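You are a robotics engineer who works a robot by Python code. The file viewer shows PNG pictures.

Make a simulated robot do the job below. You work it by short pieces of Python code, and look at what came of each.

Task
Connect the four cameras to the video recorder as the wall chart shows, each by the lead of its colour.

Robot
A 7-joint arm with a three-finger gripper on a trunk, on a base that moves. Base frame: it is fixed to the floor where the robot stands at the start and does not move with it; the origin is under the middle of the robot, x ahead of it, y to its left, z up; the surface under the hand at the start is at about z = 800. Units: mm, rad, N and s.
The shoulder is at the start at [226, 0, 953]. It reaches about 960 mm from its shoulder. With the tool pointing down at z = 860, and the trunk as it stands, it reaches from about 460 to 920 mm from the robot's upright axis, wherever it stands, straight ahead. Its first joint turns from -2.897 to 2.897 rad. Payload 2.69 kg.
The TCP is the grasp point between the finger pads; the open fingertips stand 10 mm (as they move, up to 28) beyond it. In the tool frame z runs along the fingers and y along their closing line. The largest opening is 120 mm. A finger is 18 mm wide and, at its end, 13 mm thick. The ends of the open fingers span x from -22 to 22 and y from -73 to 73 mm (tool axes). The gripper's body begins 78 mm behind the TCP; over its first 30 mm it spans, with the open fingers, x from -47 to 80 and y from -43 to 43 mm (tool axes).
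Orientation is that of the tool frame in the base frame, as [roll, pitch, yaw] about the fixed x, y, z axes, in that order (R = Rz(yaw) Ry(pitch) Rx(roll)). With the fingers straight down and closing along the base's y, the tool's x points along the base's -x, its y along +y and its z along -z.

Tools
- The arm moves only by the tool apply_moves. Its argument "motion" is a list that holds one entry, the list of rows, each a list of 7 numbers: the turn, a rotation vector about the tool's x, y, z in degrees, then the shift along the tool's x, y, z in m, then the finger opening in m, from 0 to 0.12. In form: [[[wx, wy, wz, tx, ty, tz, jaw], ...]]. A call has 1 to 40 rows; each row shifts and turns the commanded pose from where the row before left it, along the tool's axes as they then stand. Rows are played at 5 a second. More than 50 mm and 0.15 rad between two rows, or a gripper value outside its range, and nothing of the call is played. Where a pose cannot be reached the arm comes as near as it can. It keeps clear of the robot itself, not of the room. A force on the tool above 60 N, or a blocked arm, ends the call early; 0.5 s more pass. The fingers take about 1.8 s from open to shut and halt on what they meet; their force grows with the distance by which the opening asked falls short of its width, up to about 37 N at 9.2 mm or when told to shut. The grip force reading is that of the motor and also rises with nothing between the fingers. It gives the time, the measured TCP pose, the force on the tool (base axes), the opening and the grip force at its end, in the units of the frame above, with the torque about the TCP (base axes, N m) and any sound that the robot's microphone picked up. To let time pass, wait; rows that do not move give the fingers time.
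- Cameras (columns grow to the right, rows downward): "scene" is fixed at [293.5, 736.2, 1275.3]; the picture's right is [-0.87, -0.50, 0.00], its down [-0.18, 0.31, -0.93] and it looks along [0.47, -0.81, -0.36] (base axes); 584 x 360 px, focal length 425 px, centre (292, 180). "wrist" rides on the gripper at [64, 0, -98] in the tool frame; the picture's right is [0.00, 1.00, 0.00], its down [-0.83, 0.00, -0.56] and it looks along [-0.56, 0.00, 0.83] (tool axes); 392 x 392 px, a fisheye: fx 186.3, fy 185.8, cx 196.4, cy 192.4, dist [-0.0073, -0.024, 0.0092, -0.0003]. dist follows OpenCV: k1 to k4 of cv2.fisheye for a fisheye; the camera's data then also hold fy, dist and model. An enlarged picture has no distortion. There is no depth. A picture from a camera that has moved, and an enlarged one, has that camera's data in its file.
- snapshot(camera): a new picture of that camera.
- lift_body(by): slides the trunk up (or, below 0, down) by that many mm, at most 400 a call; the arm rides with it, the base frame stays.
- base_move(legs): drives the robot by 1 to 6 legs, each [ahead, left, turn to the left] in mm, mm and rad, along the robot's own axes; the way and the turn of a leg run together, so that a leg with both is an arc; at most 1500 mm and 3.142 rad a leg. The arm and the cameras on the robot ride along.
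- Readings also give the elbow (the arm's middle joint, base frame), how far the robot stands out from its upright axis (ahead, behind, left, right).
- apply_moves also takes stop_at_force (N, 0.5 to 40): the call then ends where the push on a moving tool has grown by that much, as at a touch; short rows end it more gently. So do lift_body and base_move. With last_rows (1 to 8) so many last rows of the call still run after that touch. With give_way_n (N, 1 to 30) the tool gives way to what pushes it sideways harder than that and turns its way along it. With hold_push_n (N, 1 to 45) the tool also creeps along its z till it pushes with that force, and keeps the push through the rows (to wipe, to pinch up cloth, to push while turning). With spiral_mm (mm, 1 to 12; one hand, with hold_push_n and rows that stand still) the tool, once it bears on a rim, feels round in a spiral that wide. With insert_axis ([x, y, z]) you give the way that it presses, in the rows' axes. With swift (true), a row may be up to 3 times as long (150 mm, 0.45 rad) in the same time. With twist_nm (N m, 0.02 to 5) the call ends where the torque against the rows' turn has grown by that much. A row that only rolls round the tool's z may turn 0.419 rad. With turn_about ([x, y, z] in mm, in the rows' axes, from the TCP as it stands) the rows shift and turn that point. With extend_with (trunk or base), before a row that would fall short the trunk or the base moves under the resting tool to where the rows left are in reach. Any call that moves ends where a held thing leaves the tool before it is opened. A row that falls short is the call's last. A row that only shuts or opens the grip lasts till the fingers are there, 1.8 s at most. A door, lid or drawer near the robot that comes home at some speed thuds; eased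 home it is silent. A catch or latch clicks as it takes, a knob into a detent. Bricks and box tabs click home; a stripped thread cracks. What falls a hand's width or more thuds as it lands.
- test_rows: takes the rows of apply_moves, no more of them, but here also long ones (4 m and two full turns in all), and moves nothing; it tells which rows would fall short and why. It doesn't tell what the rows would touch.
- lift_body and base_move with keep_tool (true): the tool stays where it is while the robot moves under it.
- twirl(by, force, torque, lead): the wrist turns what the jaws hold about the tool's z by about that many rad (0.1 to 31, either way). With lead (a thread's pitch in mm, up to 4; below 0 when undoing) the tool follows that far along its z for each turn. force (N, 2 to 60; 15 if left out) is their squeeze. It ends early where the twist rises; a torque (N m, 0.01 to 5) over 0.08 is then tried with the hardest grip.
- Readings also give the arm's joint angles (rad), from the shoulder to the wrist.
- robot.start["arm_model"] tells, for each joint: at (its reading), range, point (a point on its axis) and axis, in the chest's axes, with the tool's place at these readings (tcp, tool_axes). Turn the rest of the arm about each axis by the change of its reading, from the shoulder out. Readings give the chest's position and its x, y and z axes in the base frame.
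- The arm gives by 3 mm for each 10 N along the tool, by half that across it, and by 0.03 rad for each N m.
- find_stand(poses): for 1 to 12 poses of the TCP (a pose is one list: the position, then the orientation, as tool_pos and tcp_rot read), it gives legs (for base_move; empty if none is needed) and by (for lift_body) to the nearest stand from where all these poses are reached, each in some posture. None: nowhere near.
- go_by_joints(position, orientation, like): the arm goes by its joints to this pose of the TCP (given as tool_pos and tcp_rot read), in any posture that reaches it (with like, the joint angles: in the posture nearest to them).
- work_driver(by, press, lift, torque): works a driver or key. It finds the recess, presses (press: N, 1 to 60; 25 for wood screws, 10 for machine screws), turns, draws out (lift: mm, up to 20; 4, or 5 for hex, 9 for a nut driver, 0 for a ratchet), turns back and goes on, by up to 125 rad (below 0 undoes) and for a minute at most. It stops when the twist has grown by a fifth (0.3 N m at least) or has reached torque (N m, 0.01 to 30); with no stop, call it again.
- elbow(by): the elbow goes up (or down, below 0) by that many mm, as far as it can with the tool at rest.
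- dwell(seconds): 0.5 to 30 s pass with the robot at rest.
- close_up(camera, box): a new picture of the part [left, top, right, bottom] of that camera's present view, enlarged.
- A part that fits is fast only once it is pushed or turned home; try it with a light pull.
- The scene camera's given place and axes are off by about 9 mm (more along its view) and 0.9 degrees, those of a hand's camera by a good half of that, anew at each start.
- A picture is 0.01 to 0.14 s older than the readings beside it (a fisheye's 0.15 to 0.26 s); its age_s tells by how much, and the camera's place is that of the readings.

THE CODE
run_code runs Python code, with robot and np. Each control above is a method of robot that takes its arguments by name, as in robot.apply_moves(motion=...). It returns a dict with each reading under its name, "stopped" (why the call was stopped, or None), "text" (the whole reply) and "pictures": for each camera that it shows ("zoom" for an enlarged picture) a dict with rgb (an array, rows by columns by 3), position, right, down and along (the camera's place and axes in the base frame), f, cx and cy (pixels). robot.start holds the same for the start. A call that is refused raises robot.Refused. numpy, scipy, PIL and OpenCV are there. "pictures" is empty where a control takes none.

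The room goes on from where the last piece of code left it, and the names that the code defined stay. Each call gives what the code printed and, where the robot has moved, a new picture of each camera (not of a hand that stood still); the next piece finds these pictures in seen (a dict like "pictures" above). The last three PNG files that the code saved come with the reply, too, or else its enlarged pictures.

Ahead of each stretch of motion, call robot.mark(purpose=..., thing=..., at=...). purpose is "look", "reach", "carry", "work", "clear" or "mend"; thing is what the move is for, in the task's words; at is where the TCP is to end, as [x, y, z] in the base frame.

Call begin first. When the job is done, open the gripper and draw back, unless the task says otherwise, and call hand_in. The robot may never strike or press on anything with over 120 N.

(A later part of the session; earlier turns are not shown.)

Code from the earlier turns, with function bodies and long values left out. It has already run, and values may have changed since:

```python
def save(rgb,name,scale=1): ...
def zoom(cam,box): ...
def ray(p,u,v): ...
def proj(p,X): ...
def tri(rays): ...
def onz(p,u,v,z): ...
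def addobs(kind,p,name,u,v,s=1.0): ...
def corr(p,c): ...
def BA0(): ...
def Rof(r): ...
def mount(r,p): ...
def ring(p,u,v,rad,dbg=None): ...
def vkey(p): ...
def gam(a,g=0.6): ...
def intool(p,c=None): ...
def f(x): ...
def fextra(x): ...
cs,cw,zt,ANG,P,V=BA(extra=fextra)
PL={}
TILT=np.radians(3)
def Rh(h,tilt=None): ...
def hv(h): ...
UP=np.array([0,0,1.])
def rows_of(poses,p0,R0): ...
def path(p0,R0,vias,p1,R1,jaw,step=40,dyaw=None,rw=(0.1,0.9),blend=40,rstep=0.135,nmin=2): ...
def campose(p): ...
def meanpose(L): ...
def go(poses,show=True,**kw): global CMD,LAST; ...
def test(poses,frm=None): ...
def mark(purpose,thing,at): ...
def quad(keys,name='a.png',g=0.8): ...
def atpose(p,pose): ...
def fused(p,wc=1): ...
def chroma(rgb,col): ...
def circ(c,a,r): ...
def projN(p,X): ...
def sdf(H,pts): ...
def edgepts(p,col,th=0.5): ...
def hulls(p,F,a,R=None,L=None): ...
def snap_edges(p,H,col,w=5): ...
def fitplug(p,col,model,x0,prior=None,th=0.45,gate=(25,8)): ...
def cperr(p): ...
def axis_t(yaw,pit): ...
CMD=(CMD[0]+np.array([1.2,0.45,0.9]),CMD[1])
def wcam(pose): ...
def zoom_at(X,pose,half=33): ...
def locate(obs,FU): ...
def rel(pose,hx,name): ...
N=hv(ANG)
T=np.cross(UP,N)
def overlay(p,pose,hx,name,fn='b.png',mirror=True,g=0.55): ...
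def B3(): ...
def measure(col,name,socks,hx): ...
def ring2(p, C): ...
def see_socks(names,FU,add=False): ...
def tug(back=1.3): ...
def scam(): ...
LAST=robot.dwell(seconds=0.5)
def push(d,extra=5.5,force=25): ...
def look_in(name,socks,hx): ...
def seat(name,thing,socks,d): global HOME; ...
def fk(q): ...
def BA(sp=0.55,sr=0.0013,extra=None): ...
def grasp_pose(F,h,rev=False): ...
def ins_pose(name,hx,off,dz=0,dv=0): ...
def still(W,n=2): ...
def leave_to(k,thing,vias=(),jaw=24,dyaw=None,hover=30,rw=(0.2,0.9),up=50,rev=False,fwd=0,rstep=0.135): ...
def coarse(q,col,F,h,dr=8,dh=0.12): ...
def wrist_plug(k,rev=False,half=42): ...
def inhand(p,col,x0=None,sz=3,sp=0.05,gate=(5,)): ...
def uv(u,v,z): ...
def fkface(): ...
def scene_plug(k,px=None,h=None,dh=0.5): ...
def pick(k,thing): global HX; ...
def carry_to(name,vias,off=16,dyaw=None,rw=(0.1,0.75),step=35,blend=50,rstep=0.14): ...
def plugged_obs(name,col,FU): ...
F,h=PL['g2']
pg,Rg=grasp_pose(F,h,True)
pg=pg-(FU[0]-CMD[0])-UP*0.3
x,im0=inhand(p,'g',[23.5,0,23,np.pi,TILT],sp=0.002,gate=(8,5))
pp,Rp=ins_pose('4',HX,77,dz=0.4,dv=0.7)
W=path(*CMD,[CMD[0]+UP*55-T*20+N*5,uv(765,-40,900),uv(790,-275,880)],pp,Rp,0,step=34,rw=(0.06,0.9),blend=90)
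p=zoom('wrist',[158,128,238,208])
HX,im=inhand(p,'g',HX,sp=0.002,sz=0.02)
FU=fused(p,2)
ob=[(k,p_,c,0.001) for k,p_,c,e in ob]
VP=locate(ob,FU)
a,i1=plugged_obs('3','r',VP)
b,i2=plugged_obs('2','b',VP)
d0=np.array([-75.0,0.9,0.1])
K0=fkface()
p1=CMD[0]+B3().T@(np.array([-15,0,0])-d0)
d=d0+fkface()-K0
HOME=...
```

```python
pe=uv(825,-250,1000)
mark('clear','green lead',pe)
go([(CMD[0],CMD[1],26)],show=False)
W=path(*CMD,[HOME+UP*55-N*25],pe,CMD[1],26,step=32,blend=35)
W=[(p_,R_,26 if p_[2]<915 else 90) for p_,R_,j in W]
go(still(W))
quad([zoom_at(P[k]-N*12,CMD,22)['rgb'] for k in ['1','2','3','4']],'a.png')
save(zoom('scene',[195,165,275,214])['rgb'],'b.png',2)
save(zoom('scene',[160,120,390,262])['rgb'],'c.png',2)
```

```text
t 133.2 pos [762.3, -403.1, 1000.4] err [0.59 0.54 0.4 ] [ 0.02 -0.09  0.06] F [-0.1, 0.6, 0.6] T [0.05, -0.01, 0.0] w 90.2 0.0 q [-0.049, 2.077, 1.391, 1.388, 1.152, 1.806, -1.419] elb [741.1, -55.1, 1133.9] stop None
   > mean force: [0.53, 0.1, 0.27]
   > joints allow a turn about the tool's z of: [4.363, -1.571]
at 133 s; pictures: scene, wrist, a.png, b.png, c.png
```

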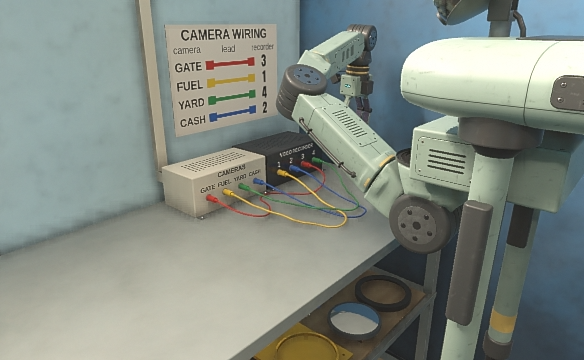

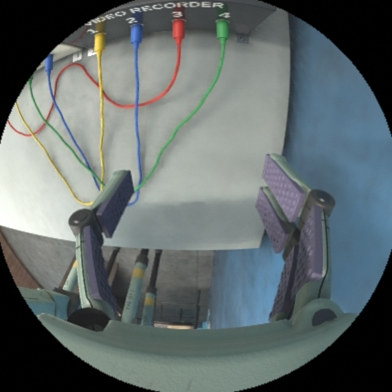

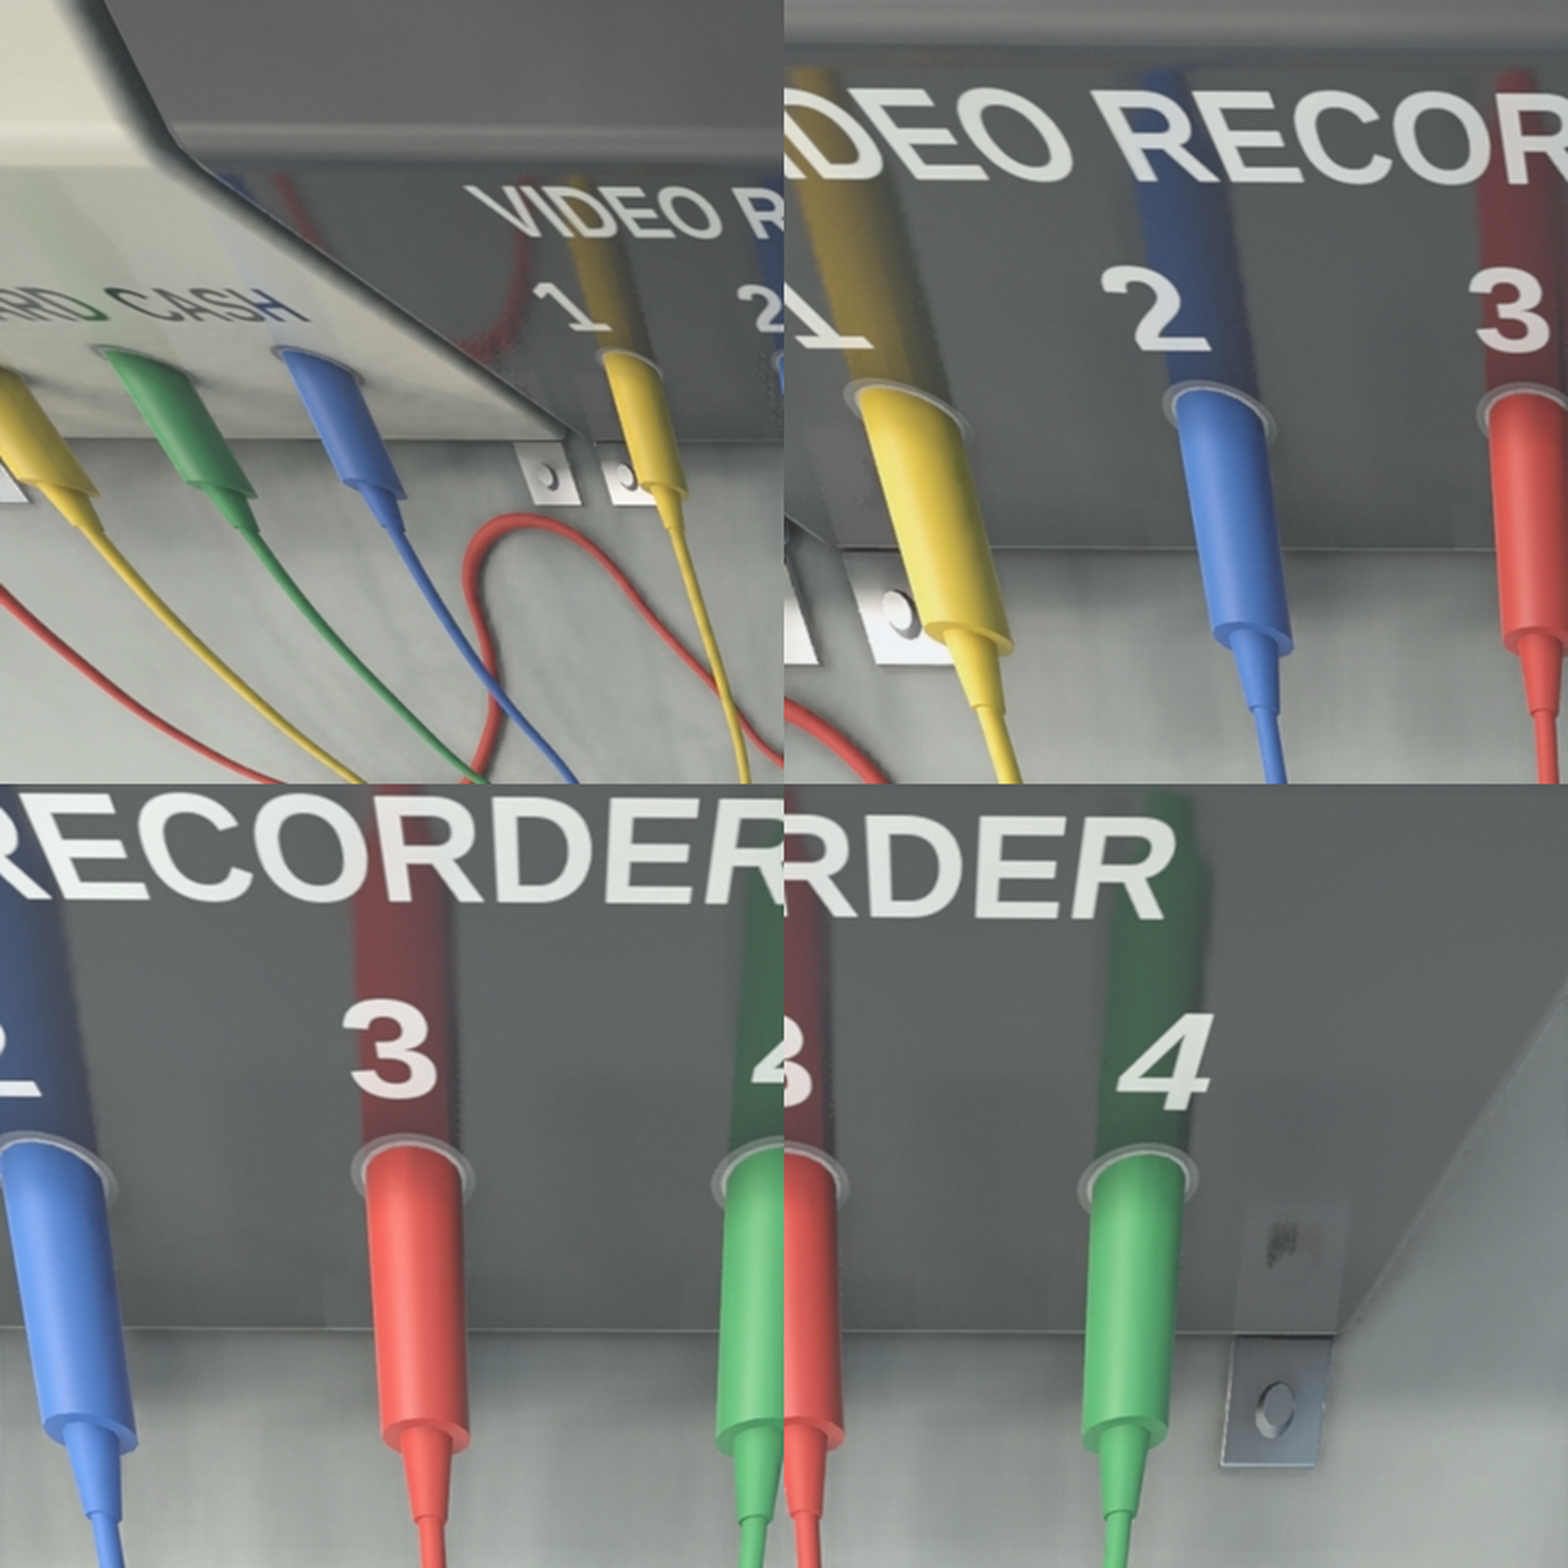

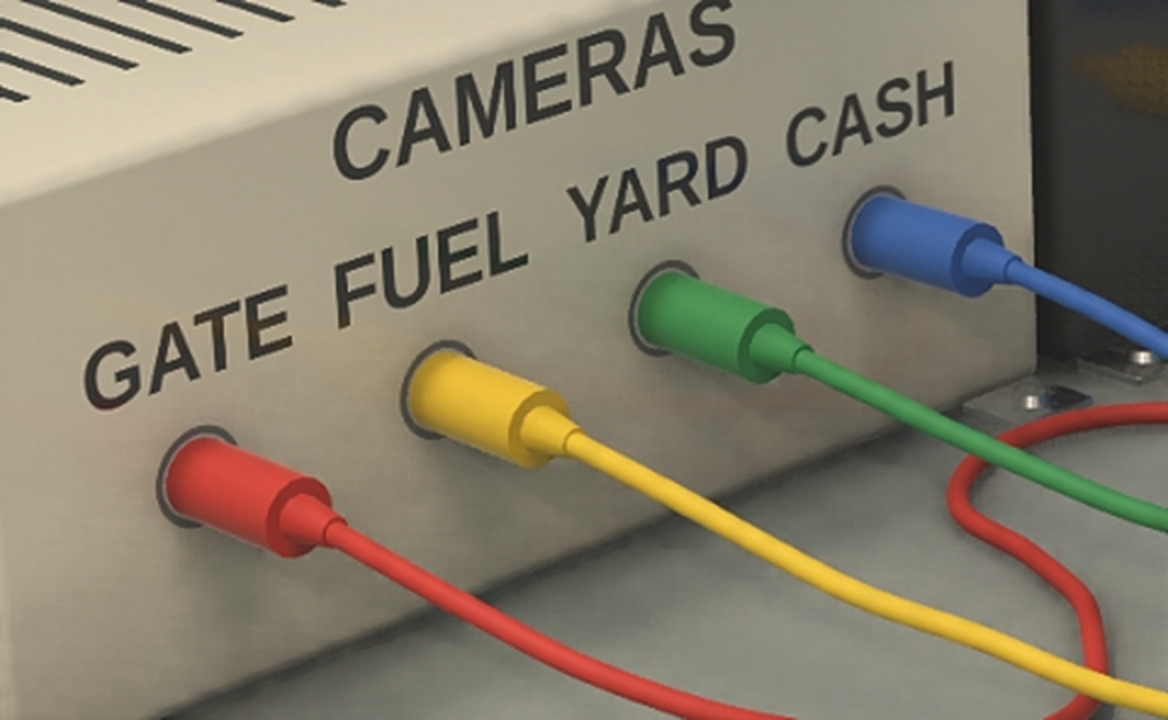

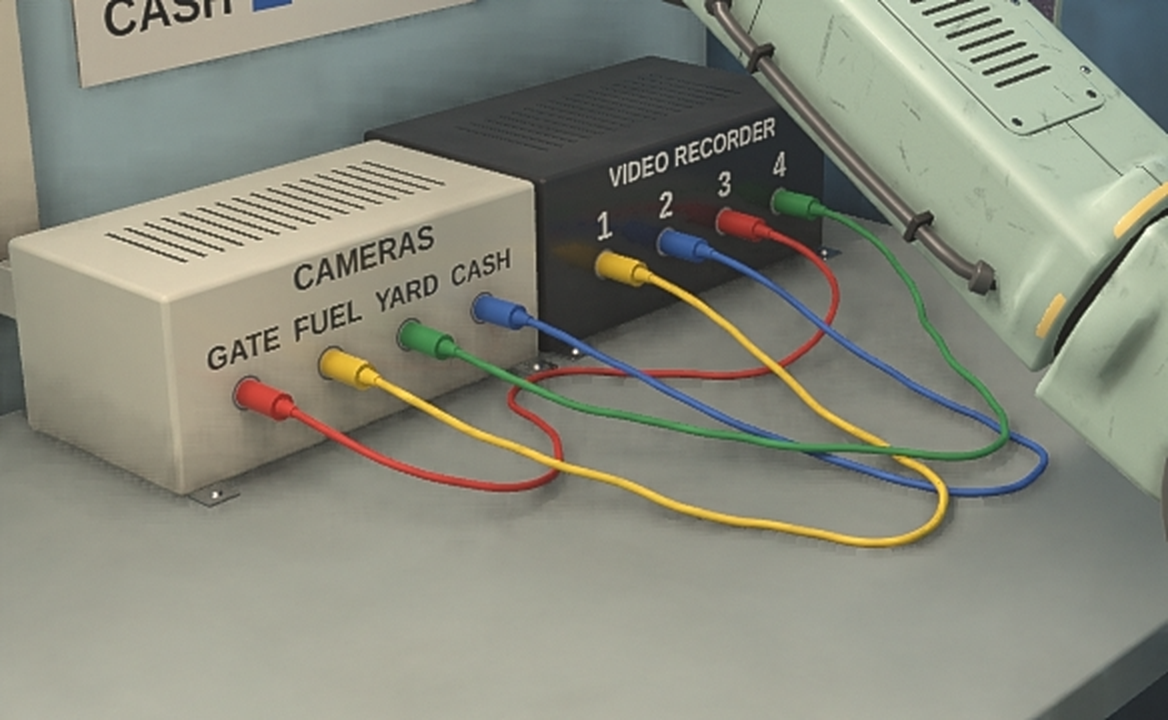

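Request:
hand_in()

```text
Handed in.
```

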